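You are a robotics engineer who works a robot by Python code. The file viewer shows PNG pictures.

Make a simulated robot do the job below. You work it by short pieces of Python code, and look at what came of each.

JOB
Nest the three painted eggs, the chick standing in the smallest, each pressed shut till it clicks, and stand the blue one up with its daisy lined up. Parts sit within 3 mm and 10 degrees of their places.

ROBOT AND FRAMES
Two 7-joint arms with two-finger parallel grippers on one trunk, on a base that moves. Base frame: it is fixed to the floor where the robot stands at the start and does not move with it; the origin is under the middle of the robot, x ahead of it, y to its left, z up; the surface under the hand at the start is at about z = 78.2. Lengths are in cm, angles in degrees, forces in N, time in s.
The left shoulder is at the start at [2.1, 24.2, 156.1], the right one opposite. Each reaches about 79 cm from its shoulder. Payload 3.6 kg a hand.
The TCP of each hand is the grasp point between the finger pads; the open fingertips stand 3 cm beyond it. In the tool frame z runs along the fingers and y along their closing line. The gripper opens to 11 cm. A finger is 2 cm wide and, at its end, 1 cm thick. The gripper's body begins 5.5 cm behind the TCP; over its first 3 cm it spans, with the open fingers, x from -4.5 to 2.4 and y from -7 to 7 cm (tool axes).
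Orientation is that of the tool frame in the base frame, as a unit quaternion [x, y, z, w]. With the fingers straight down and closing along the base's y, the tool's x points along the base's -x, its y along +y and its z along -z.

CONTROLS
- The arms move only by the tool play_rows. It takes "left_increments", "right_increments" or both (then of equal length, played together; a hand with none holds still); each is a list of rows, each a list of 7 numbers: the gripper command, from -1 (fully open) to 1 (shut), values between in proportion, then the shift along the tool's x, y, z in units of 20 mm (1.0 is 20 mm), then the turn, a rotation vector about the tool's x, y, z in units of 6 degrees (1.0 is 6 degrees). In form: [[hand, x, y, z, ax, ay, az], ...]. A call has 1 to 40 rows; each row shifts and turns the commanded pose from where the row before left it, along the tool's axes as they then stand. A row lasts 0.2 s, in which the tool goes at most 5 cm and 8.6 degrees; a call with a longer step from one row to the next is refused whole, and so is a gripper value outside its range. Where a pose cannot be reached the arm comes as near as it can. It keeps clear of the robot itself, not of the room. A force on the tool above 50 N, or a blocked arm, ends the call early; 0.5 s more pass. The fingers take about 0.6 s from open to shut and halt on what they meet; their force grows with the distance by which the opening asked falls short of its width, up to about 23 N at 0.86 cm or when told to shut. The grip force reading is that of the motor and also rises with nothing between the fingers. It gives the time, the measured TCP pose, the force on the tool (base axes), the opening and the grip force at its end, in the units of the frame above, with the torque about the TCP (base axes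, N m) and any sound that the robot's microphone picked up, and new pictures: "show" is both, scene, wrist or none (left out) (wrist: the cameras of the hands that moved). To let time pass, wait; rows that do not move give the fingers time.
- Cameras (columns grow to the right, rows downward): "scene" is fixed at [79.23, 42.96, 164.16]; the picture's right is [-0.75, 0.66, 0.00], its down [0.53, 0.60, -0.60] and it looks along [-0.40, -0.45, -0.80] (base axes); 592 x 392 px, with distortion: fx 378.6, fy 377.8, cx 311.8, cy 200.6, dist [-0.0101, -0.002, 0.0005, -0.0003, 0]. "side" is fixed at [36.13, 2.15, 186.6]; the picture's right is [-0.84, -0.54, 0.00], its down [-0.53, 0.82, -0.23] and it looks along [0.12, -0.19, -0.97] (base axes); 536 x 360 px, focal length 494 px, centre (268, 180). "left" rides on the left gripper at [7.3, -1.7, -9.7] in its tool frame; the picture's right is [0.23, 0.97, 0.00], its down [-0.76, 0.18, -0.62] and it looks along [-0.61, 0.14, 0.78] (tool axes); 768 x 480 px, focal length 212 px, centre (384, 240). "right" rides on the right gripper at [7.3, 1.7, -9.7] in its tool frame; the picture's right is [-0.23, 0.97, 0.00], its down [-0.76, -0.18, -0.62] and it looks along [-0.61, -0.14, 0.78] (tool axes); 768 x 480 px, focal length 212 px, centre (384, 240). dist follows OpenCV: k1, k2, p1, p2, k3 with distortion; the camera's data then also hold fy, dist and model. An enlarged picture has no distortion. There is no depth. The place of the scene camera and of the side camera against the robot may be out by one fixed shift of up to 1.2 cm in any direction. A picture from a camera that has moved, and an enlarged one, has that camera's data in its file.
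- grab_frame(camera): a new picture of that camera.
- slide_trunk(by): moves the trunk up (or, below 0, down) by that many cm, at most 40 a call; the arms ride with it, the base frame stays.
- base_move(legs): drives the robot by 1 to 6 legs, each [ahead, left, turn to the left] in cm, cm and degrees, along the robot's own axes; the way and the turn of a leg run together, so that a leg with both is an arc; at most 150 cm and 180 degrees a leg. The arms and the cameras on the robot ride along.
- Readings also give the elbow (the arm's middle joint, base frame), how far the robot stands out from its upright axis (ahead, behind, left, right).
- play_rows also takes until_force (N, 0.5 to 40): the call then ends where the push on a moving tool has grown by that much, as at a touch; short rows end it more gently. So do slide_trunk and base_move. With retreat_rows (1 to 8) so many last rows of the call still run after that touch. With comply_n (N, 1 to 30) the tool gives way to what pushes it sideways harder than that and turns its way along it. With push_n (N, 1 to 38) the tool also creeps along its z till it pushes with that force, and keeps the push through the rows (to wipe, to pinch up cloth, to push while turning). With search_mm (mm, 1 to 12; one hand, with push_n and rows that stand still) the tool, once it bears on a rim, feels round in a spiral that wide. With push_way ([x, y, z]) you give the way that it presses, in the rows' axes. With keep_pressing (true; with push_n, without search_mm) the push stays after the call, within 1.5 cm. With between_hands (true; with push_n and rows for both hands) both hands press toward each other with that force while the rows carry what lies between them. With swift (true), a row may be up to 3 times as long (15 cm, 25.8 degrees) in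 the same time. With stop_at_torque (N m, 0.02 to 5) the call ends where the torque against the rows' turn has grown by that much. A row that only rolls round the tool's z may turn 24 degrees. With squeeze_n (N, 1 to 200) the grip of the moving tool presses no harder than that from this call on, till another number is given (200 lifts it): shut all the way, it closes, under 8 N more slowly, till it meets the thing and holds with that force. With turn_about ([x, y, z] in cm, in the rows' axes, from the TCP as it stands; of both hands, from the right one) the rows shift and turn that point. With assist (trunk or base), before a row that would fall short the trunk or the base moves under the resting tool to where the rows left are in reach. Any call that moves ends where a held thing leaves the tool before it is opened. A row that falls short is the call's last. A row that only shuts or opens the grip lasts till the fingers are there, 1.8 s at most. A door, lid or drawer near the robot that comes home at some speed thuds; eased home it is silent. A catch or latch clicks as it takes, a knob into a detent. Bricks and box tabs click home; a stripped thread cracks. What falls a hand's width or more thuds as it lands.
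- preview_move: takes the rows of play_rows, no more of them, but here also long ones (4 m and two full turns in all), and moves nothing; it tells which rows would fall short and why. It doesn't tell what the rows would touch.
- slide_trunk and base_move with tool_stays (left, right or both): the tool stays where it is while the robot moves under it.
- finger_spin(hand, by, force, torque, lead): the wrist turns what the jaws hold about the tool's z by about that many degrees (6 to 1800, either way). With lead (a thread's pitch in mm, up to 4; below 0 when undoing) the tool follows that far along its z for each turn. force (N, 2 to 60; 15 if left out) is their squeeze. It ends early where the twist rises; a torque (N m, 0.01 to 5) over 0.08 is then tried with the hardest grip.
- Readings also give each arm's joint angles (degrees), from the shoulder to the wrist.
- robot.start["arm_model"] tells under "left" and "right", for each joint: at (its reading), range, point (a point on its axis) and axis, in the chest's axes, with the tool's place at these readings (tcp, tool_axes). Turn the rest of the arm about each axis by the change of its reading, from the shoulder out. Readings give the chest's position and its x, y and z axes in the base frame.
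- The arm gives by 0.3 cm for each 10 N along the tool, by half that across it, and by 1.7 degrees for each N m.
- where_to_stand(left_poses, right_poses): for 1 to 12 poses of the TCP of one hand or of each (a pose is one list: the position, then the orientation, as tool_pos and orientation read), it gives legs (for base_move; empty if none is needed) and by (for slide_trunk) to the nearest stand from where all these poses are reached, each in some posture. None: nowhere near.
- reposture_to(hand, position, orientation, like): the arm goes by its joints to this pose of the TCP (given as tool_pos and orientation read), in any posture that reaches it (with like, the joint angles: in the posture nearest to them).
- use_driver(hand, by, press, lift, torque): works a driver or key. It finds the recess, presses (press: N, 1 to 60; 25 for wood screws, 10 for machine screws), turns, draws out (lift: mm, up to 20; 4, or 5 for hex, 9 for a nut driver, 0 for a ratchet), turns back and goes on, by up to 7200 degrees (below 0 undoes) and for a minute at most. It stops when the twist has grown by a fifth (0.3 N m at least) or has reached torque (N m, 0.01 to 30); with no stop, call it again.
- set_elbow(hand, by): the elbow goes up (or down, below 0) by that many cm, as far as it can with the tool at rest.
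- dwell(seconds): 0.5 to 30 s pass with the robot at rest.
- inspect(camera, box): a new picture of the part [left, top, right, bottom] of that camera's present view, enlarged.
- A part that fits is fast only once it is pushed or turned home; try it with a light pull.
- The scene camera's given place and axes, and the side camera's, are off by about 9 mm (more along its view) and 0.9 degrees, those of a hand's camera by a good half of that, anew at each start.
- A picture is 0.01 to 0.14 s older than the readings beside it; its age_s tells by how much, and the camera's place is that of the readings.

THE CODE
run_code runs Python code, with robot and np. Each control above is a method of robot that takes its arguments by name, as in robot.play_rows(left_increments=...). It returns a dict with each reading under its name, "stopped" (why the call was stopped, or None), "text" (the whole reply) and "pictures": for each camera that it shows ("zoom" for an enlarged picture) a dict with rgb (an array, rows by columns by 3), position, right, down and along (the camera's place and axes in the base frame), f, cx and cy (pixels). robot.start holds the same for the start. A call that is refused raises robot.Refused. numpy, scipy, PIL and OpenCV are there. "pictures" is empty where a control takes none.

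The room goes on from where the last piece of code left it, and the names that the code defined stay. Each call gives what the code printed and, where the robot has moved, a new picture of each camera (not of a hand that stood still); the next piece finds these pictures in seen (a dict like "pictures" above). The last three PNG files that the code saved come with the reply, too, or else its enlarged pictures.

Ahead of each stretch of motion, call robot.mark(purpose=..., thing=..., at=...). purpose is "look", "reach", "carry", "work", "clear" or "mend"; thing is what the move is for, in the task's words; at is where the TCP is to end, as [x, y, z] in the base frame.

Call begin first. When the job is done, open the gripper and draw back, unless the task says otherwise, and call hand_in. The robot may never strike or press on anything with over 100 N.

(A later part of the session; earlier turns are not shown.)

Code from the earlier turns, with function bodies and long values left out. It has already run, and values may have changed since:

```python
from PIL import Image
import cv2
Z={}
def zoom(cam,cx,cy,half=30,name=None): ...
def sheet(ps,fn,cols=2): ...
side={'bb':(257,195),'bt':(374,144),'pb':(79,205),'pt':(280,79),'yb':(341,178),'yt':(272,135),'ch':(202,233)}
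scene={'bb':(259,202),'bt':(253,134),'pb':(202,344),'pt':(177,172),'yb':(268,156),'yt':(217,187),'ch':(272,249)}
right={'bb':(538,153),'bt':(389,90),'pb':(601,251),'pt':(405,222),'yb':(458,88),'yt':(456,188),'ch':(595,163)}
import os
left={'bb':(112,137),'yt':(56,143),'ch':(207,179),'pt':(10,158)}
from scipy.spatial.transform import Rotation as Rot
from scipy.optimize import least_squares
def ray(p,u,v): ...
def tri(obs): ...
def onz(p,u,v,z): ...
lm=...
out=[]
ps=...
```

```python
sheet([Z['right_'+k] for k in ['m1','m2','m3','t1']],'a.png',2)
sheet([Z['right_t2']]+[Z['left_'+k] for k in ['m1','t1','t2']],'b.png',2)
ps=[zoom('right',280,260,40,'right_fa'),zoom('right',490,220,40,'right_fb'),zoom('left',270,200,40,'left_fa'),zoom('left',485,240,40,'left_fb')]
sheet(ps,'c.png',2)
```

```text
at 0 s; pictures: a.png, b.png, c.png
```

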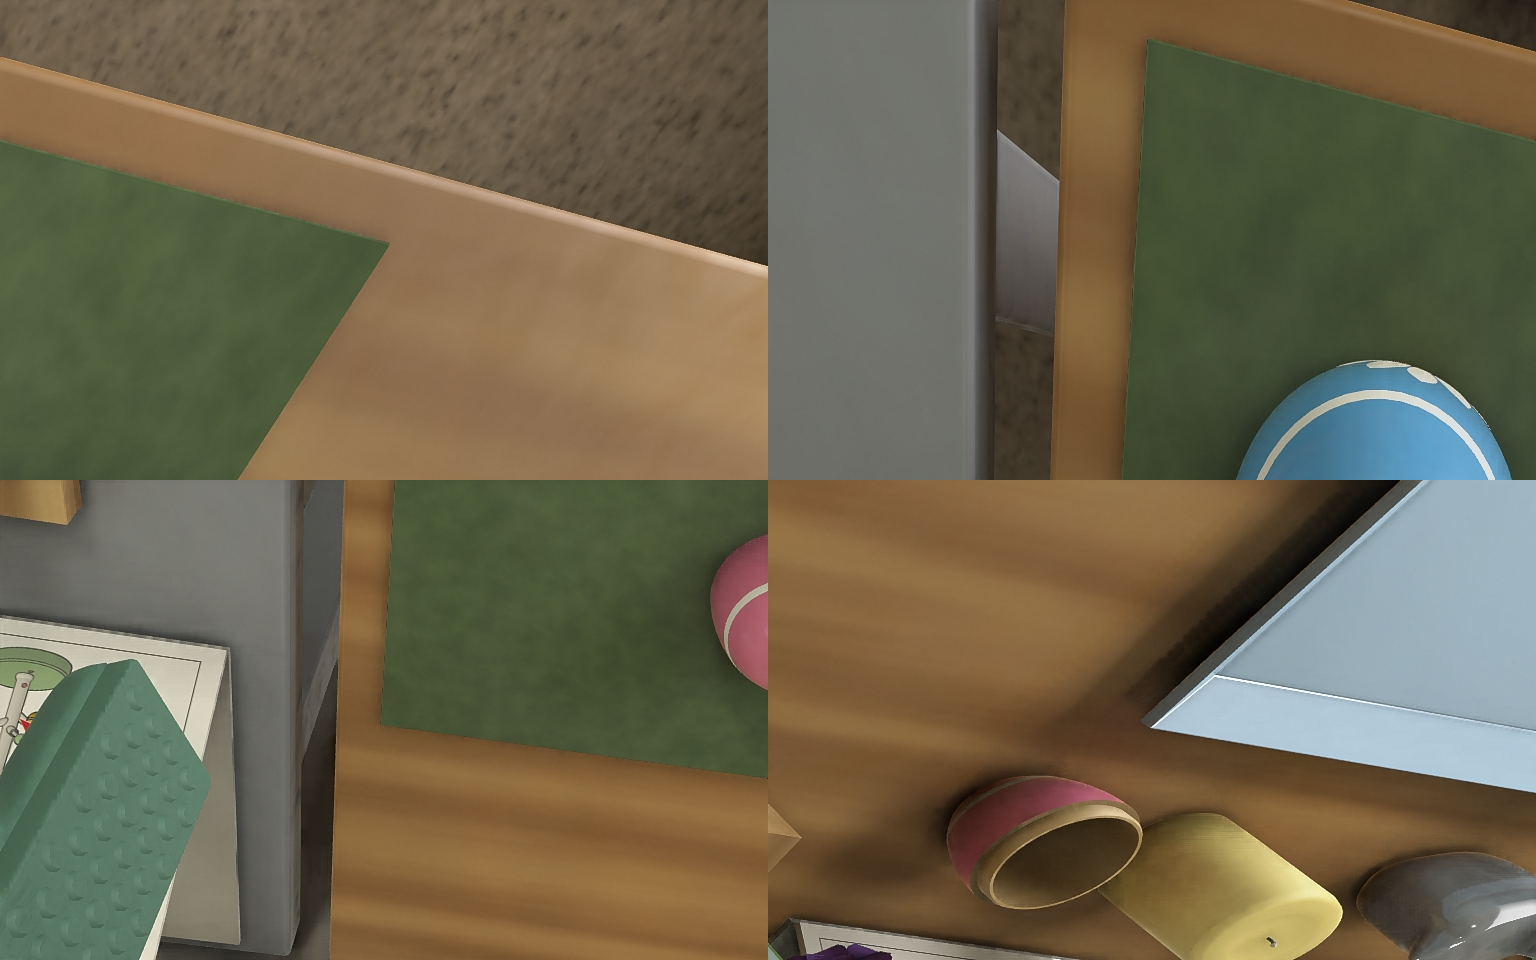

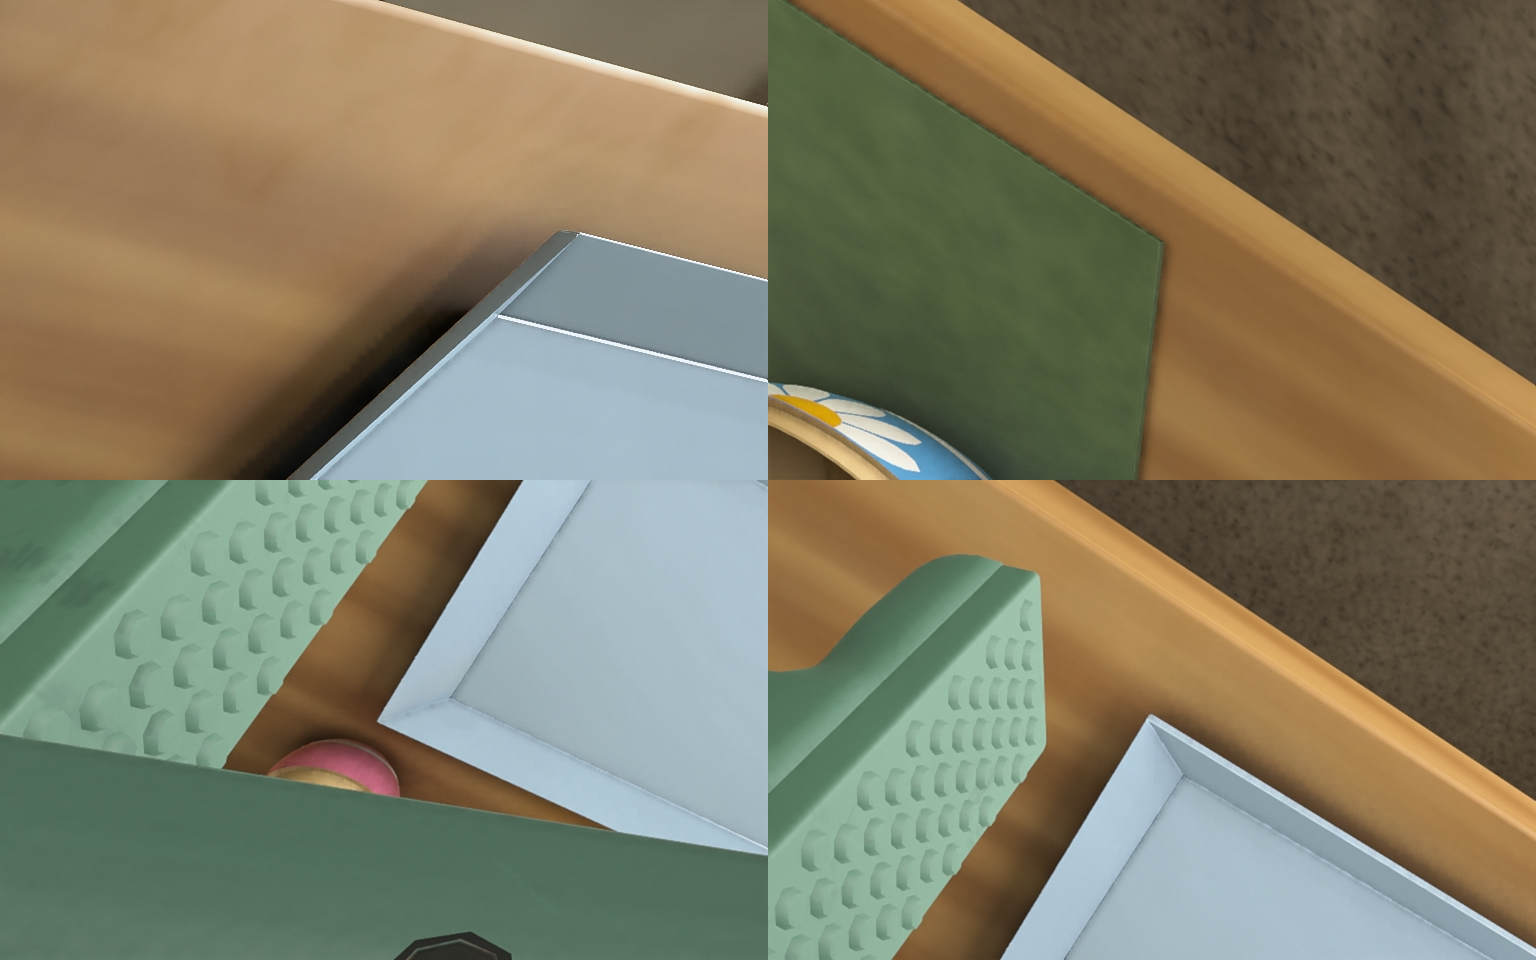

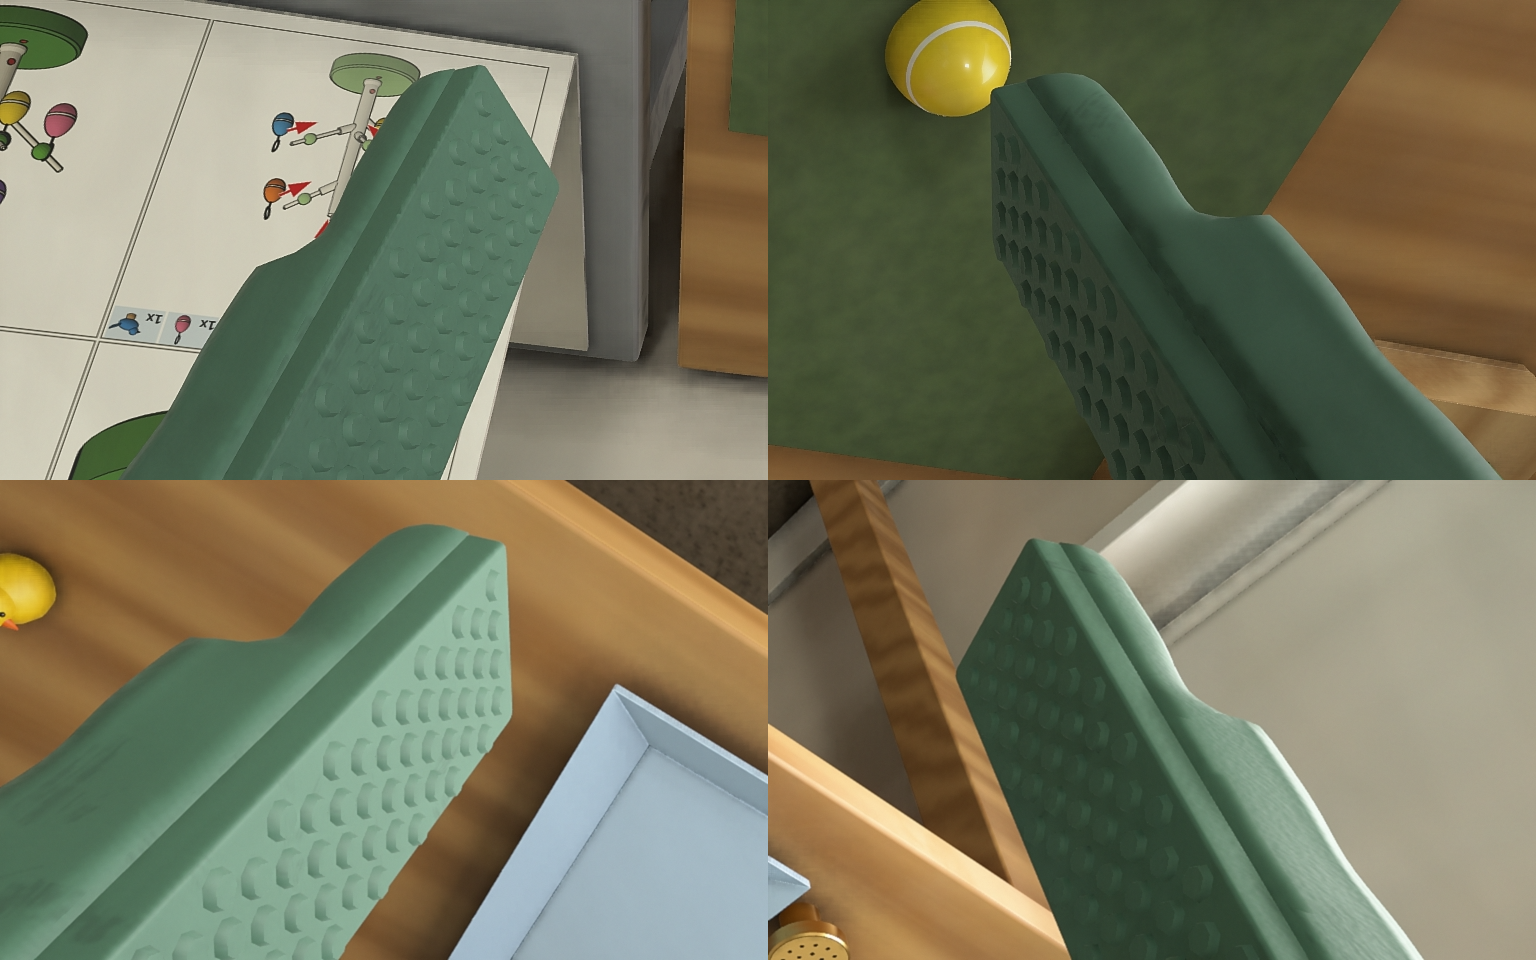

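```python
S0=robot.start
def pose(r,h): return np.array(r[h+'_tool_pos'],float),Rot.from_quat(r[h+'_orientation']).as_matrix()
for k,p in Z.items():
    p['cam']=k.split('_')[0]
    if p['cam'] in('left','right'): p['tool']=pose(S0,p['cam'])
def camRT(p,P):
    R=np.stack([p['right'],p['down'],p['along']],1).astype(float)
    U,_,Vt=np.linalg.svd(R);R=U@Vt
    c=P['cam_'+p['cam']]
    return R@Rot.from_rotvec(np.radians(c[3:6])).as_matrix(), np.array(p['position'])+R@c[:3]
def proj(p,X,P):
    R,t=camRT(p,P);x=(np.atleast_2d(X)-t)@R
    return np.stack([p['cx']+p['f']*x[:,0]/x[:,2],p['cy']+p['f']*x[:,1]/x[:,2]],1)-0.5
def rays(p,uv,P):
    R,t=camRT(p,P);uv=np.atleast_2d(uv)+0.5
    d=np.stack([(uv[:,0]-p['cx'])/p['f'],(uv[:,1]-p['cy'])/p['f'],np.ones(len(uv))],1)@R.T
    return t,d
def back(p,uv,z,P):
    t,d=rays(p,uv,P);return t+d*((z-t[2])/d[:,2])[:,None]
PO=[('m1','side_m1',265,184),('m2','side_m2',816-536,183),('m3','side_m3',1325-1072,37),('m4','side_m4',260,545-360),
('t1','side_t1',799-536,530-360),('u1','side_t1',787-536,616-360),('t2','side_t2',1348-1072,535-360),('u2','side_t2',1271-1072,513-360),
('m1','scene_m1',307,193),('m2','scene_m2',900-592,205),('m3','scene_m3',1475-1184,194),('t1','scene_t1',886-592,592-393),('u1','scene_t1',968-592,646-393),('t2','scene_t2',1490-1184,572-393),('u2','scene_t2',1450-1184,661-393),
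('m1','right_m1',390,243),('m2','right_m2',1148-768,39),('m3','right_m3',381,725-480),('t1','right_t1',1151-768,728-480),('u1','right_t1',1216-768,675-480),('t2','right_t2',578,232),('u2','right_t2',498,316),
('m1','left_m1',1163-768,243),('t1','left_t1',377,721-480),('u1','left_t1',451,697-480),('t2','left_t2',1151-768,714-480),('u2','left_t2',1184-768,776-480)]
FO=[('right_fa',1,-1,483,65),('right_fa',-1,-1,560,185),('right_fb',1,1,992-768,89),('right_fb',-1,1,994-768,252),
('left_fa',1,-1,506,63),('left_fa',-1,-1,513,235),('left_fb',1,1,1032-768,58),('left_fb',-1,1,956-768,192)]
P={'cam_'+c:np.zeros(6) for c in('side','scene','left','right')}
for n in set(o[0] for o in PO):
    ob=[(Z[o[1]],o[2],o[3]) for o in PO if o[0]==n]
    P[n]=tri(ob)[0] if len(ob)>1 else onz(*ob[0],78.3)
P['fing']=np.array([1.0,5.5,3.0]);P['zm']=np.array([78.3])
for k,sx,sy,u,v in FO:
    t,R=Z[k]['tool'];print(k,proj(Z[k],t+R@(P['fing']*[sx,sy,1]),P),(u,v))
CO=[]  # (part, circle, view, pts)
EXTRA=[]
def resid(P,show=False):
    out=[]
    for c,(s,a) in {'side':(1.0,.6),'scene':(1.0,.6),'left':(.3,.35),'right':(.3,.35)}.items():
        out+= [P['cam_'+c][:3]/s,P['cam_'+c][3:]/a]
    for n,k,u,v in PO:
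        e=(proj(Z[k],P[n],P)[0]-[u,v]);out.append(e/1.5)
        if show: print(n,k,e)
    for k,sx,sy,u,v in FO:
        t,R=Z[k]['tool'];e=proj(Z[k],t+R@(P['fing']*[sx,sy,1]),P)[0]-[u,v];out.append(e/3)
        if show: print(k,e)
    out.append((P['fing']-[1,5.5,3])/[.1,.1,.15])
    out.append((P['zm']-78.3)/0.4)
    for m in('m1','m2','m3','m4'): out.append((P[m][2:]-P['zm'])/0.02)
    for part,circ,k,pts in CO:
        r_,z_=P[circ];X=back(Z[k],pts,z_+P['zm'][0],P)
        e=np.linalg.norm(X[:,:2]-P[part][:2],axis=1)-r_
        out.append(e/0.03*np.sqrt(6/len(e)))
        if show: print(part,circ,k,len(e),'mean %.3f rms %.3f'%(e.mean(),np.sqrt((e**2).mean())))
    for f in EXTRA: out.append(np.atleast_1d(f(P)))
    return np.concatenate(out)
def solve(P,keys=None,fn=None):
    fn=fn or resid
    keys=keys or list(P);sz=[len(P[k]) for k in keys];ix=np.cumsum([0]+sz)
    def un(x):
        Q=dict(P)
        for i,k in enumerate(keys):Q[k]=x[ix[i]:ix[i+1]]
        return Q
    s=least_squares(lambda x:fn(un(x)),np.concatenate([P[k] for k in keys]),loss='soft_l1',f_scale=1.5)
    sd=np.sqrt(np.diag(np.linalg.pinv(s.jac.T@s.jac)))
    return un(s.x),{k:sd[ix[i]:ix[i+1]] for i,k in enumerate(keys)}
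P,SD=solve(P);resid(P,True)
for k in P:print(k,P[k],SD[k])
```

```text
right_fa [[524.39 -46.95]] (483, 65)
right_fa [[597.43  86.86]] (560, 185)
right_fb [[239.9  -15.09]] (224, 89)
right_fb [[238.47 150.85]] (226, 252)
left_fa [[558.69 114.39]] (506, 63)
left_fa [[561.43 279.99]] (513, 235)
left_fb [[247.89  81.99]] (264, 58)
left_fb [[175.74 215.52]] (188, 192)
m1 side_m1 [-0.37  0.06]
m2 side_m2 [0.35 0.38]
m3 side_m3 [-0.46 -0.02]
m4 side_m4 [0. 0.]
t1 side_t1 [-0.16 -0.78]
u1 side_t1 [-0.01  0.49]
t2 side_t2 [0.74 0.25]
u2 side_t2 [-0.15 -0.37]
m1 scene_m1 [ 1.38 -0.42]
m2 scene_m2 [-1.66 -0.21]
m3 scene_m3 [0.27 0.23]
t1 scene_t1 [ 0.18 -0.71]
u1 scene_t1 [-0.27 -0.32]
t2 scene_t2 [0.64 1.01]
u2 scene_t2 [-0.9   0.49]
m1 right_m1 [-0.07  1.08]
m2 right_m2 [ 0.29 -0.15]
m3 right_m3 [-0.53 -0.15]
t1 right_t1 [-0.09 -0.49]
u1 right_t1 [-0.23 -0.11]
t2 right_t2 [-0.13 -0.42]
u2 right_t2 [0.56 0.28]
m1 left_m1 [ 0.04 -0.71]
t1 left_t1 [1.26 0.64]
u1 left_t1 [0.22 0.4 ]
t2 left_t2 [-1.27  1.36]
u2 left_t2 [ 0.08 -1.98]
right_fa [ 0.02 -0.61]
right_fa [-0.36  2.06]
right_fb [0.11 1.74]
right_fb [ 0.39 -6.13]
left_fa [ 1.01 -0.03]
left_fa [-0.09  1.45]
left_fb [-1.05 -1.99]
left_fb [0.04 1.29]
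cam_side [-0.36  0.22  0.66 -0.02 -0.39  0.1 ] [0.51 0.43 0.23 0.22 0.27 0.13]
cam_scene [-0.73  0.49 -0.33  0.15 -0.33  0.34] [0.34 0.37 0.3  0.17 0.17 0.13]
cam_left [ 0.13  0.43  0.46  0.23  0.16 -0.31] [0.06 0.11 0.19 0.23 0.18 0.12]
cam_right [ 0.45 -1.11  0.01  0.03 -0.48  0.57] [0.05 0.11 0.19 0.22 0.14 0.11]
t2 [54.51 20.76 80.01] [0.22 0.11 0.26]
t1 [76.33 10.89 80.03] [0.26 0.11 0.29]
m4 [ 80.29 -21.9   78.29] [0.28 0.14 0.23]
m3 [ 63.7  -58.8   78.29] [0.24 0.18 0.23]
u1 [75.23 13.77 78.78] [0.26 0.11 0.29]
m1 [40.78 -4.04 78.29] [0.19 0.1  0.23]
u2 [57.46 21.83 78.82] [0.23 0.11 0.27]
m2 [ 24.11 -40.94  78.29] [0.19 0.09 0.23]
fing [0.98 5.65 2.89] [0.02 0.09 0.16]
zm [78.29] [0.23]
at 0 s; pictures: none, as the robot has not moved
```

```python
from scipy.ndimage import map_coordinates,gaussian_filter1d
import inspect as _i
PRI={'side':(1.1,.9),'scene':(1.1,.9),'left':(.55,.55),'right':(.55,.55)}
def resid(P,show=False):
    out=[]
    for c,(s,a) in PRI.items():
        out+= [P['cam_'+c][:3]/s,P['cam_'+c][3:]/a]
    for n,k,u,v in PO:
        e=(proj(Z[k],P[n],P)[0]-[u,v]);out.append(e/1.5)
        if show>1: print(n,k,e)
    for k,sx,sy,u,v in FO:
        t,R=Z[k]['tool'];e=proj(Z[k],t+R@(P['fing']*[sx,sy,1]),P)[0]-[u,v];out.append(e/3)
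        if show>1: print(k,e)
    out.append((P['fing']-[1,5.55,3])/[.1,.1,.15])
    out.append((P['zm']-78.3)/0.4)
    for m in('m1','m2','m3','m4'): out.append((P[m][2:]-P['zm'])/0.02)
    for part,circ,k,pts in CO:
        r_,z_=P[circ];X=back(Z[k],pts,z_+P['zm'][0],P)
        e=np.linalg.norm(X[:,:2]-P[part][:2],axis=1)-r_
        out.append(e/0.03*np.sqrt(6/len(e)))
        if show: print(part,circ,k,len(e),'mean %.3f rms %.3f'%(e.mean(),np.sqrt((e**2).mean())))
    for f in EXTRA: out.append(np.atleast_1d(f(P)))
    return np.concatenate(out)
def triP(obs):
    A=np.zeros((3,3));b=np.zeros(3)
    for k,u,v in obs:
        o,d=rays(Z[k],[u,v],P);d=d[0]/np.linalg.norm(d[0])
        M=np.eye(3)-np.outer(d,d);A+=M;b+=M@o
    return np.linalg.solve(A,b)
I={'bb':[('side_bb',265,176),('scene_bb',292,177),('right_bb',402,250),('left_bb',345,248)],
'pb':[('side_pb',1330-1072,171),('scene_pb',1481-1184,184),('right_pb',412,741-480)],
'yb':[('side_yb',809-536,536-360),('scene_yb',889-592,571-393),('right_yb',391,244)],
'ch':[('side_ch',264,896-720),('scene_ch',292,967-786),('right_ch',408,733-480),('left_ch',360,732-480)],
'bt':[('side_bt',815-536,160),('scene_bt',883-592,168),('right_bt',1153-768,252)],
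'pt':[('side_pt',265,522-360),('scene_pt',289,572-393),('right_pt',1158-768,750-480)],
'yt':[('side_yt',1339-1072,532-360),('scene_yt',1475-1184,577-393),('right_yt',1163-768,262)]}
r0={'bb':3.6,'pb':2.65,'yb':1.65,'bt':3.45,'pt':2.55,'yt':1.75}
for n,o in I.items():
    X=triP(o);print(n,X)
    P[n]=X[:2]
    if n!='ch':P[n+('_in' if n[1]=='b' else '_band')]=np.array([r0[n],X[2]-P['zm'][0]])
def circ3(c,r,z,th): return np.stack([c[0]+r*np.cos(th),c[1]+r*np.sin(th),z+0*th+0*r],-1)
def sample(p,X):
    uv=proj(p,X.reshape(-1,3),P)
    return np.stack([map_coordinates(p['rgb'][...,c].astype(float),[uv[:,1],uv[:,0]],order=1,cval=np.nan) for c in range(3)],-1).reshape(X.shape[:-1]+(3,))
def ortho(p,c,z,half=5,n=400):
    g=np.linspace(-half,half,n)
    X=np.stack([c[0]-g[:,None]+0*g[None],c[1]-g[None]+0*g[:,None],np.full((n,n),z)],-1)
    return np.nan_to_num(sample(p,X)).astype(np.uint8)
def edges(k,c,r,z,w,kind,ths=None):
    p=Z[k];ths=np.radians(np.arange(0,360,6.)) if ths is None else ths
    rr=np.arange(r-w,r+w,0.005)
    X=circ3(c,rr[None],z,ths[:,None]);V=sample(p,X);ok=~np.isnan(V).any((1,2));V=np.nan_to_num(V)
    if kind=='up': s=gaussian_filter1d(V.mean(2),3,axis=1,order=1)
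    elif kind=='any': s=np.linalg.norm(gaussian_filter1d(V,3,axis=1,order=1),axis=2)
    elif kind=='green':
        g=(V[...,1]-np.maximum(V[...,0],V[...,2]))/(V.sum(2)+30);s=gaussian_filter1d(g,3,axis=1,order=1)*300
    if kind=='white':
        m=V.min(2);m=m-(m.max(1,keepdims=True)+np.median(m,1,keepdims=True))/2;s=m
        wt=np.clip(m,0,None);re=(wt*rr).sum(1)/(wt.sum(1)+1e-9);ok&=m.max(1)>10
    else: re=rr[s.argmax(1)];ok&=s.max(1)>0.35*np.percentile(s.max(1)[ok],75)
    return circ3(c,re,z,ths)[ok]
def fitc(X,r=None):
    c0=X[:,:2].mean(0)
    A=np.c_[2*X[:,:2],np.ones(len(X))];s=np.linalg.lstsq(A,(X[:,:2]**2).sum(1),rcond=None)[0]
    x0=[s[0],s[1],np.sqrt(s[2]+s[0]**2+s[1]**2)]
    f=lambda x:np.linalg.norm(X[:,:2]-x[:2],axis=1)-(x[2] if r is None else r)
    s=least_squares(f,x0,loss='cauchy',f_scale=0.02);return s.x,f(s.x)
def near(k,c,span=75):
    t=camRT(Z[k],P)[1];a=np.arctan2(t[1]-c[1],t[0]-c[0]);return a+np.radians(np.arange(-span,span+1,4.))
def draw(k,pts=(),curves=(),sc=1):
    im=cv2.resize(Z[k]['rgb'],None,fx=sc,fy=sc,interpolation=cv2.INTER_CUBIC).copy()
    for X in curves:
        for q in proj(Z[k],X,P): cv2.circle(im,(int(round((q[0]+.5)*sc-.5)),int(round((q[1]+.5)*sc-.5))),0 if sc==1 else 1,(0,255,255),-1)
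    for q in pts: cv2.circle(im,(int(round((q[0]+.5)*sc-.5)),int(round((q[1]+.5)*sc-.5))),1,(255,0,0),-1)
    return im
TH=np.radians(np.arange(0,360,4.))
ims=[]
for n in ['bb','pb','yb','bt','pt','yt']:
    cn=n+('_in' if n[1]=='b' else '_band')
    for cam in('side','scene','right'):
        k=cam+'_'+n
        im=ortho(Z[k],P[n],P[cn][1]+P['zm'][0],half=P[cn][0]*1.4,n=280).copy()
        cv2.circle(im,(140,140),100,(0,255,255),1);ims.append(im)
sheet(ims,'a.png',6)
```

```text
bb [ 50.33 -13.75  82.93]
pb [81.96  8.51 81.66]
yb [ 37.07 -27.19  81.17]
ch [56.2  -0.84 80.68]
bt [ 34.93 -38.05  82.1 ]
pt [ 61.33 -40.07  81.16]
yt [ 55.49 -27.7   80.3 ]
at 0 s; pictures: a.png
```

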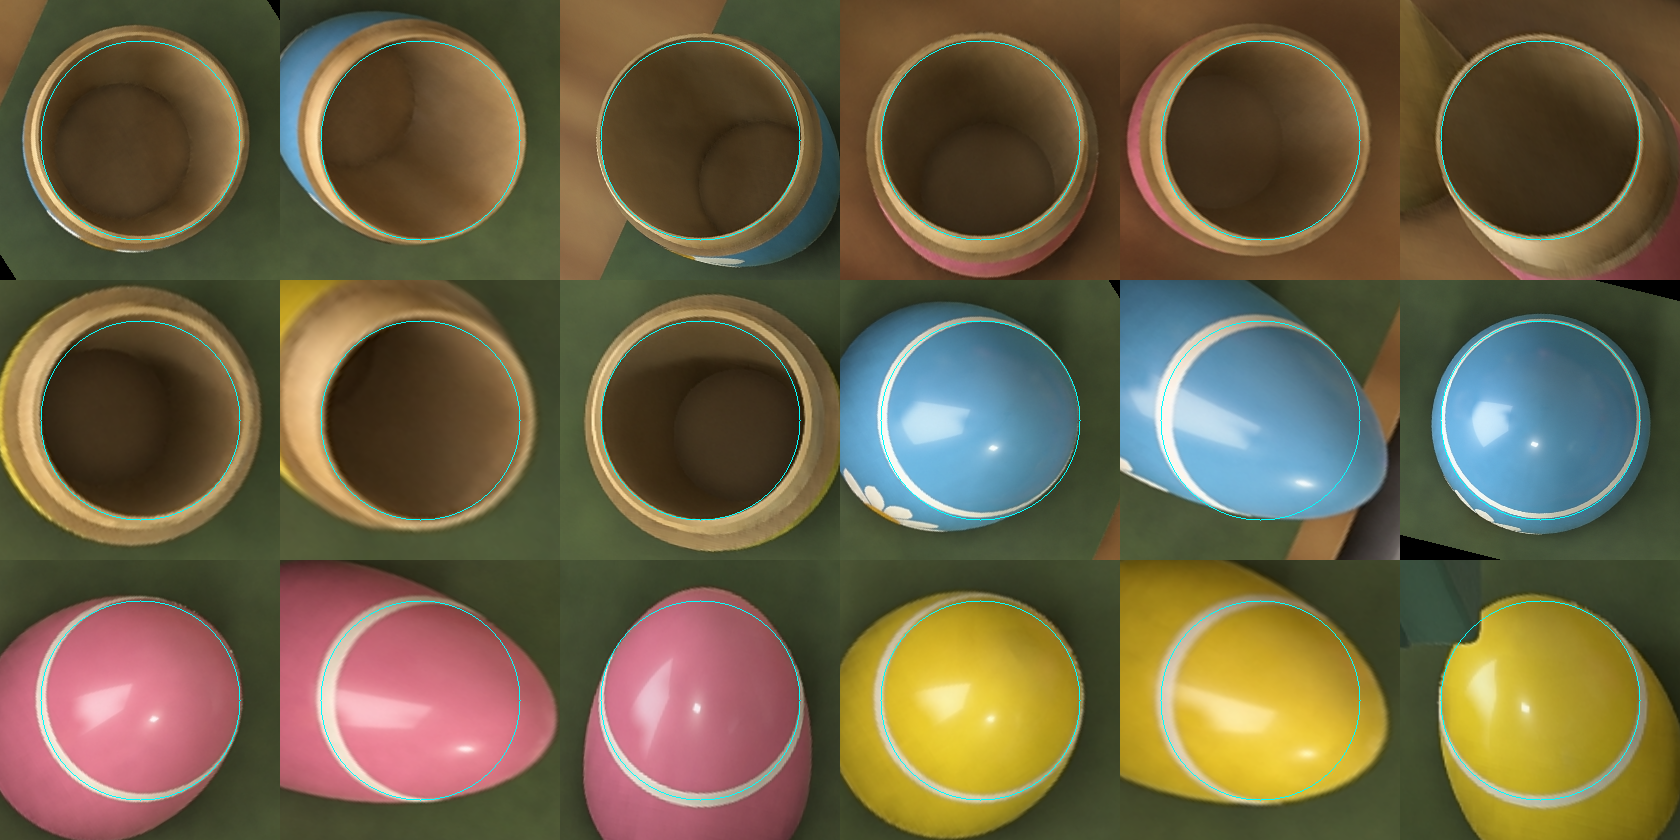

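```python
def addc(part,circ,k,kind,w=0.25,ths=None,tol=0.05,c=None):
    r,z=P[circ];c=P[part] if c is None else c
    X=edges(k,c,r,z+P['zm'][0],w,kind,ths)
    x,e=fitc(X);X=X[abs(e)<tol]
    pts=proj(Z[k],X,P);CO.append((part,circ,k,pts));return pts
CO.clear()
for n in ['bb','pb','yb']:
    for cam in('side','scene','right','left'):
        k=cam+'_'+n
        if k in Z: addc(n,n+'_in',k,'up',0.18)
for n,rb in zip(['bt','pt','yt'],[4.1,3.1,2.15]):
    P[n+'_base']=np.array([rb,0.])
    for cam in('side','scene','right','left'):
        k=cam+'_'+n
        if k in Z and k!='left_pt':
            addc(n,n+'_band',k,'white',0.45,None if k=='right_bt' else near(k,P[n],80))
            addc(n,n+'_base',k,'green',0.3,near(k,P[n],70))
EXTRA[:]=[lambda P:np.array([P[n+'_base'][1] for n in('bt','pt','yt')])/0.03]
P,SD=solve(P);resid(P,1)
for k in P:print(k,P[k],SD[k])
```

```text
code6:65: RuntimeWarning: invalid value encountered in sqrt
  sd=np.sqrt(np.diag(np.linalg.pinv(s.jac.T@s.jac)))
bb bb_in side_bb 33 mean 0.001 rms 0.006
bb bb_in scene_bb 36 mean 0.003 rms 0.008
bb bb_in right_bb 50 mean 0.001 rms 0.009
bb bb_in left_bb 36 mean -0.005 rms 0.010
pb pb_in side_pb 44 mean -0.000 rms 0.007
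pb pb_in scene_pb 42 mean 0.002 rms 0.007
pb pb_in right_pb 54 mean -0.002 rms 0.011
yb yb_in side_yb 54 mean 0.000 rms 0.007
yb yb_in scene_yb 50 mean -0.002 rms 0.009
yb yb_in right_yb 60 mean 0.002 rms 0.009
bt bt_band side_bt 41 mean 0.001 rms 0.008
bt bt_base side_bt 35 mean 0.013 rms 0.026
bt bt_band scene_bt 17 mean -0.002 rms 0.009
bt bt_base scene_bt 34 mean -0.004 rms 0.012
bt bt_band right_bt 54 mean 0.001 rms 0.008
bt bt_base right_bt 26 mean -0.010 rms 0.031
pt pt_band side_pt 41 mean -0.003 rms 0.005
pt pt_base side_pt 36 mean 0.002 rms 0.005
pt pt_band scene_pt 41 mean -0.004 rms 0.013
pt pt_base scene_pt 36 mean 0.000 rms 0.010
pt pt_band right_pt 41 mean 0.007 rms 0.009
pt pt_base right_pt 36 mean -0.002 rms 0.010
yt yt_band side_yt 41 mean -0.004 rms 0.008
yt yt_base side_yt 36 mean 0.004 rms 0.007
yt yt_band scene_yt 41 mean -0.005 rms 0.009
yt yt_base scene_yt 36 mean 0.003 rms 0.009
yt yt_band right_yt 41 mean 0.006 rms 0.007
yt yt_base right_yt 36 mean -0.007 rms 0.010
yt yt_band left_yt 41 mean 0.004 rms 0.006
yt yt_base left_yt 36 mean 0.000 rms 0.009
cam_side [-0.01  0.09  0.69 -0.03 -0.63  0.25] [0.24 0.22 0.19 0.12 0.13 0.08]
cam_scene [-1.04  0.55 -0.4   0.08 -0.23  0.41] [0.19 0.24 0.18 0.09 0.09 0.08]
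cam_left [ 0.13  0.33  0.53 -0.03  0.16 -0.36] [0.02 0.1  0.21 0.14 0.06 0.05]
cam_right [ 0.47 -1.18  0.07 -0.15 -0.54  0.7 ] [0.03 0.1  0.22 0.11 0.08 0.07]
t2 [54.76 20.77 79.93] [0.17 0.06 0.24]
t1 [76.61 10.86 80.01] [0.19 0.07 0.24]
m4 [ 80.51 -22.02  78.19] [0.2  0.09 0.23]
m3 [ 63.82 -58.87  78.19] [0.18 0.11 0.23]
u1 [75.51 13.75 78.75] [0.19 0.07 0.24]
m1 [40.98 -4.03 78.19] [0.15 0.05 0.23]
u2 [57.73 21.83 78.75] [0.17 0.06 0.24]
m2 [ 24.23 -40.91  78.18] [0.14 0.07 0.23]
fing [0.98 5.63 2.92] [0.02 0.09 0.15]
zm [78.19] [0.23]
bb [ 50.62 -13.78] [0.15 0.04]
bb_in [3.63 4.68] [0.01 0.03]
pb [82.24  8.4 ] [0.19 0.07]
pb_in [2.63 3.55] [0.01 0.07]
yb [ 37.26 -27.24] [0.14 0.05]
yb_in [1.68 2.87] [0.01 0.03]
ch [ 369.16 -451.39] [ 0. nan]
bt [ 35.12 -38.08] [0.14 0.06]
bt_band [3.39 3.79] [0.01 0.04]
pt [ 61.49 -40.17] [0.16 0.06]
pt_band [2.56 2.93] [0.02 0.04]
yt [ 55.66 -27.75] [0.16 0.05]
yt_band [1.78 2.04] [0.01 0.03]
bt_base [4.11 0.  ] [0.01 0.03]
pt_base [3.13 0.  ] [0.02 0.03]
yt_base [2.17 0.  ] [0.01 0.02]
at 0 s; pictures: none, as the robot has not moved
```

```python
P.pop('ch')
ZM=P['zm'][0]
def sil(k,seed,mode='green'):
    im=Z[k]['rgb'].astype(float)
    if mode=='green':
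        g=(im[...,1]-np.maximum(im[...,0],im[...,2]))/(im.sum(2)+30);m=(g<0.015)|(im.sum(2)>420)
    elif mode=='yellow':
        m=((im[...,1]-im[...,2])/(im[...,0]+10)>0.42)|(im[...,1]>170)
    m=cv2.morphologyEx(m.astype(np.uint8),cv2.MORPH_OPEN,np.ones((3,3)))
    n,l=cv2.connectedComponents(m);u,v=proj(Z[k],seed,P)[0].round().astype(int)
    cs,_=cv2.findContours((l==l[v,u]).astype(np.uint8),cv2.RETR_EXTERNAL,cv2.CHAIN_APPROX_NONE)
    return max(cs,key=len)[:,0].astype(float)
def prof(k,c,pts,zs):
    out=[]
    for z in zs:
        X=back(Z[k],pts,ZM+z,P);d=cv2.pointPolygonTest(X[:,:2].astype(np.float32),(float(c[0]),float(c[1])),True);out.append(d)
    return np.array(out)
ims=[]
for n,H in(('bt',7.4),('pt',5.8),('yt',4.2),('bb',5),('yb',3.2)):
    k='scene_'+n;pts=sil(k,[*P[n],ZM+1.5]);zs=np.arange(0,H,0.25)
    print(n,dict(zip(zs.tolist(),prof(k,P[n],pts,zs).round(2).tolist())))
    ims.append(draw(k,pts[::4]))
CH=np.array([56.45,-0.85])
for cam in('scene','left','right','side'):
    k=cam+'_ch';pts=sil(k,[*CH,ZM+1.0],'yellow');zs=np.arange(-.25,3.6,0.25)
    print(k,dict(zip(zs.tolist(),prof(k,CH,pts,zs).round(2).tolist())))
    ims.append(draw(k,pts[::4]))
sheet([i[:393,:592] for i in ims],'a.png',3)
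```

```text
bt {0.0: 3.96, 0.25: 3.97, 0.5: 3.99, 0.75: 3.97, 1.0: 3.95, 1.25: 3.93, 1.5: 3.91, 1.75: 3.85, 2.0: 3.74, 2.25: 3.64, 2.5: 3.56, 2.75: 3.51, 3.0: 3.47, 3.25: 3.45, 3.5: 3.38, 3.75: 3.27, 4.0: 3.19, 4.25: 3.1, 4.5: 2.97, 4.75: 2.85, 5.0: 2.72, 5.25: 2.61, 5.5: 2.49, 5.75: 2.39, 6.0: 2.34, 6.25: 2.31, 6.5: 2.33, 6.75: 2.38, 7.0: 2.46, 7.25: 2.58}
pt {0.0: 3.16, 0.25: 3.24, 0.5: 3.31, 0.75: 3.27, 1.0: 3.2, 1.25: 3.11, 1.5: 3.04, 1.75: 2.99, 2.0: 2.93, 2.25: 2.82, 2.5: 2.72, 2.75: 2.64, 3.0: 2.58, 3.25: 2.47, 3.5: 2.35, 3.75: 2.2, 4.0: 2.06, 4.25: 1.88, 4.5: 1.7, 4.75: 1.48, 5.0: 1.22, 5.25: 0.97, 5.5: 0.7, 5.75: 0.44}
yt {0.0: 2.17, 0.25: 2.2, 0.5: 2.17, 0.75: 2.15, 1.0: 2.09, 1.25: 2.05, 1.5: 2.0, 1.75: 1.93, 2.0: 1.84, 2.25: 1.73, 2.5: 1.61, 2.75: 1.46, 3.0: 1.31, 3.25: 1.11, 3.5: 0.89, 3.75: 0.67, 4.0: 0.44}
bb {0.0: 2.48, 0.25: 2.65, 0.5: 2.82, 0.75: 3.0, 1.0: 3.16, 1.25: 3.29, 1.5: 3.42, 1.75: 3.53, 2.0: 3.6, 2.25: 3.63, 2.5: 3.67, 2.75: 3.71, 3.0: 3.77, 3.25: 3.84, 3.5: 3.91, 3.75: 3.99, 4.0: 4.07, 4.25: 4.03, 4.5: 3.89, 4.75: 3.7}
yb {0.0: 1.28, 0.25: 1.5, 0.5: 1.7, 0.75: 1.88, 1.0: 1.97, 1.25: 2.04, 1.5: 2.1, 1.75: 2.12, 2.0: 2.15, 2.25: 2.17, 2.5: 2.06, 2.75: 1.92, 3.0: 1.7}
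scene_ch {-0.25: 7.68, 0.0: 7.8, 0.25: 7.92, 0.5: 8.03, 0.75: 8.15, 1.0: 8.27, 1.25: 8.39, 1.5: 8.51, 1.75: 8.63, 2.0: 8.74, 2.25: 8.57, 2.5: 8.4, 2.75: 8.23, 3.0: 8.06, 3.25: 7.89, 3.5: 7.72}
left_ch {-0.25: 0.69, 0.0: 0.87, 0.25: 1.02, 0.5: 1.09, 0.75: 1.14, 1.0: 1.14, 1.25: 1.05, 1.5: 0.87, 1.75: 0.73, 2.0: 0.65, 2.25: 0.65, 2.5: 0.68, 2.75: 0.66, 3.0: 0.52, 3.25: 0.3, 3.5: 0.05}
right_ch {-0.25: 0.66, 0.0: 0.87, 0.25: 1.0, 0.5: 1.09, 0.75: 1.14, 1.0: 1.12, 1.25: 1.08, 1.5: 0.95, 1.75: 0.82, 2.0: 0.76, 2.25: 0.75, 2.5: 0.72, 2.75: 0.63, 3.0: 0.45, 3.25: 0.23, 3.5: -0.05}
side_ch {-0.25: 1.01, 0.0: 1.0, 0.25: 0.97, 0.5: 0.93, 0.75: 0.9, 1.0: 0.87, 1.25: 0.84, 1.5: 0.81, 1.75: 0.78, 2.0: 0.76, 2.25: 0.74, 2.5: 0.7, 2.75: 0.65, 3.0: 0.61, 3.25: 0.56, 3.5: 0.52}
at 0 s; pictures: a.png
```

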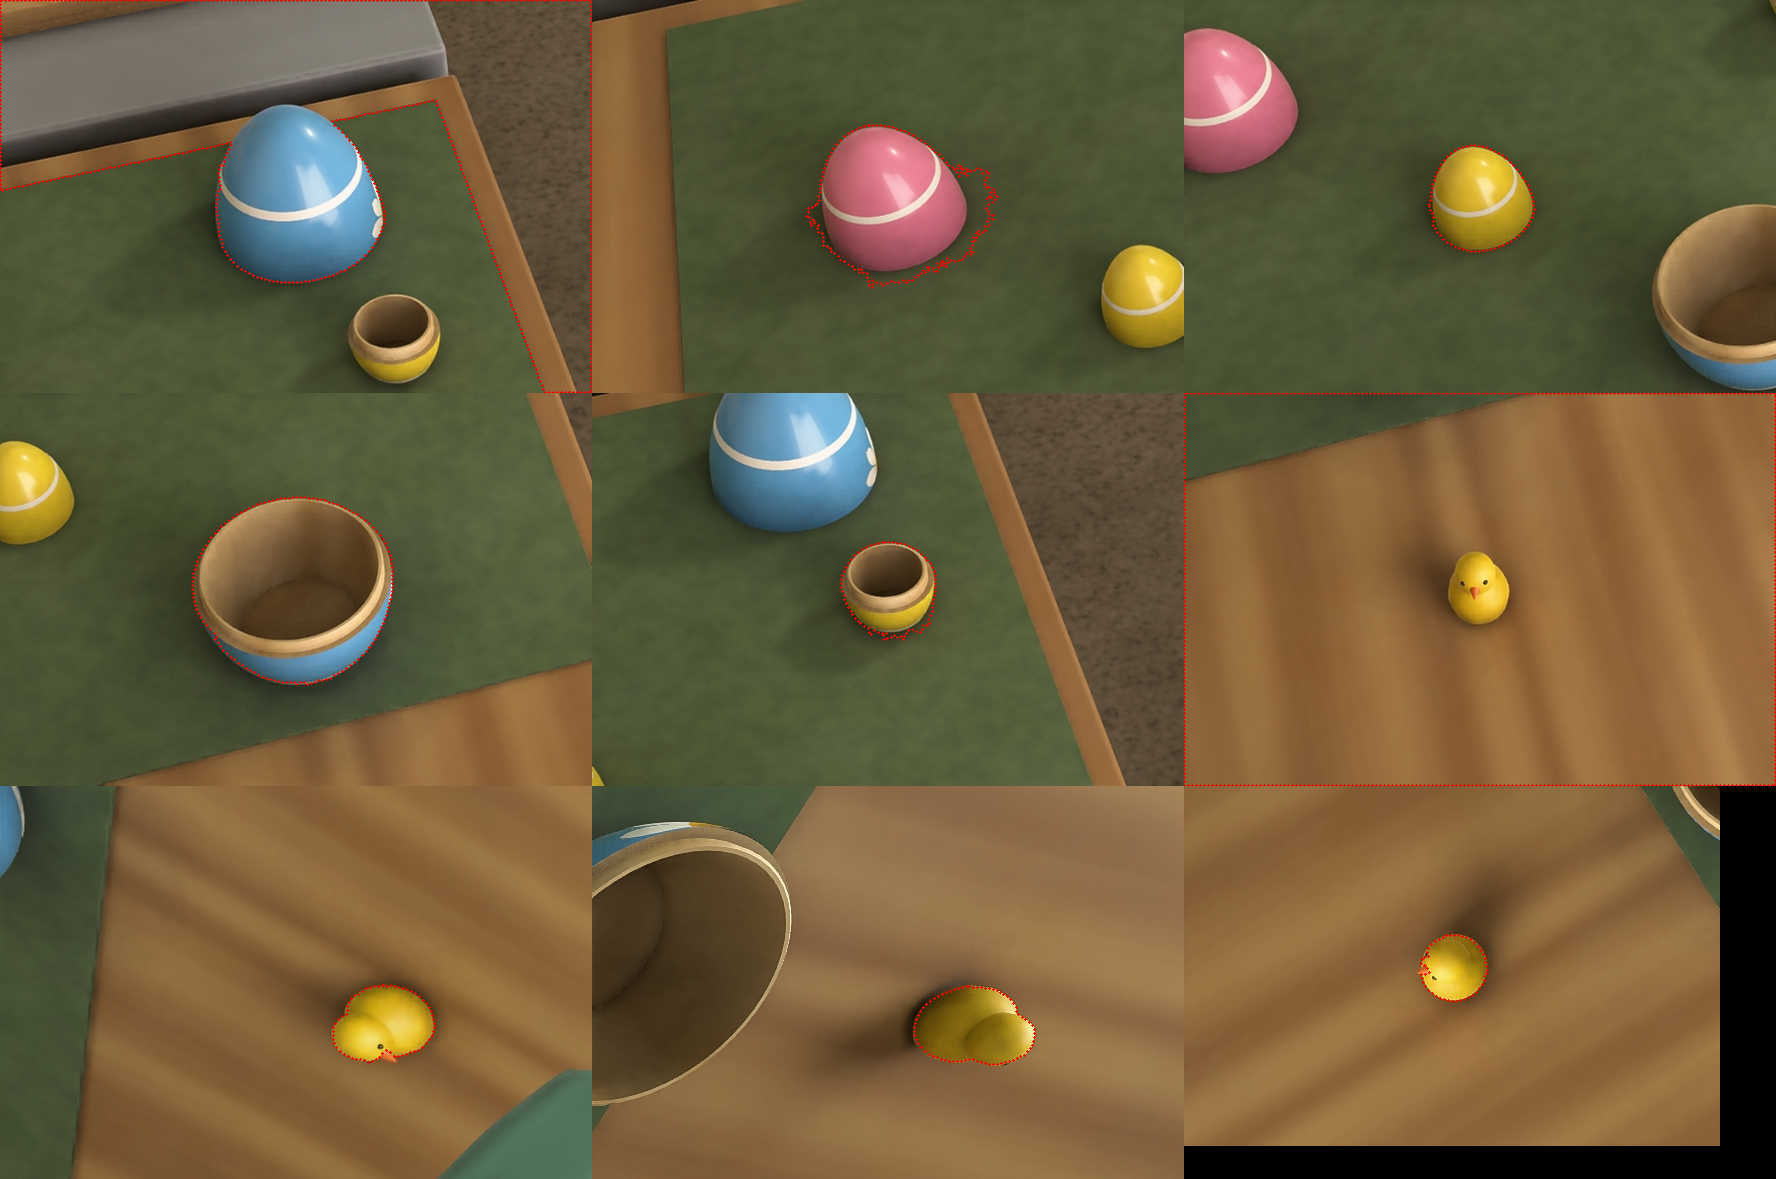

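```python
def crop(k,X,half,sc,curves=()):
    im=draw(k,curves=curves,sc=sc);u,v=((proj(Z[k],X,P)[0])).round().astype(int)
    u0,v0=max(u-half,0),max(v-half,0);print(k,'origin',u0,v0,'scale',sc)
    return im[v0*sc:(v0+2*half)*sc,u0*sc:(u0+2*half)*sc]
def sph(k,C,r):
    t=camRT(Z[k],P)[1];d=(C-t);L=np.linalg.norm(d);d/=L
    a=np.cross(d,[1,0,0]);a/=np.linalg.norm(a);b=np.cross(d,a);rr=r/np.sqrt(1-(r/L)**2)
    return C+rr*(np.cos(TH)[:,None]*a+np.sin(TH)[:,None]*b)
HC=triP([('scene_ch',292,965-786),('right_ch',408,733-480),('left_ch',360,732-480)]);print(HC,HC[2]-ZM)
BK=triP([('scene_ch',290,992-786),('side_ch',234,907-720),('left_ch',397,756-480)]);print(BK,np.degrees(np.arctan2(*(BK-HC)[1::-1])))
ims=[crop(c+'_ch',[*CH,ZM+1.5],65,4,[sph(c+'_ch',HC,0.76),circ3(CH,1.18,ZM+0.8,TH)]) for c in('side','scene','left','right')]
sheet(ims,'a.png',2)
ims=[]
for n,r,z,cams in(('yb',1.0,0.3,('side','right')),('pb',1.8,0.15,('side','scene')),('bb',2.5,0.3,('side','right','scene','left'))):
    for c in cams:
        im=ortho(Z[c+'_'+n],P[n],ZM+z,half=r*1.6,n=384).astype(float)
        im=np.clip((im-20)*2.5,0,255).astype(np.uint8).copy()
        for t in TH[::2]:cv2.circle(im,(int(192+120*np.cos(t)),int(192+120*np.sin(t))),1,(0,255,255),-1)
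        ims.append(im)
sheet(ims,'b.png',4)
```

```text
[56.4  -0.87 80.63] 2.4468390362019647
[57.15  0.04 80.55] 50.69871817545075
side_ch origin 201 114 scale 4
scene_ch origin 228 127 scale 4
left_ch origin 315 177 scale 4
right_ch origin 321 180 scale 4
at 0 s; pictures: a.png, b.png
```

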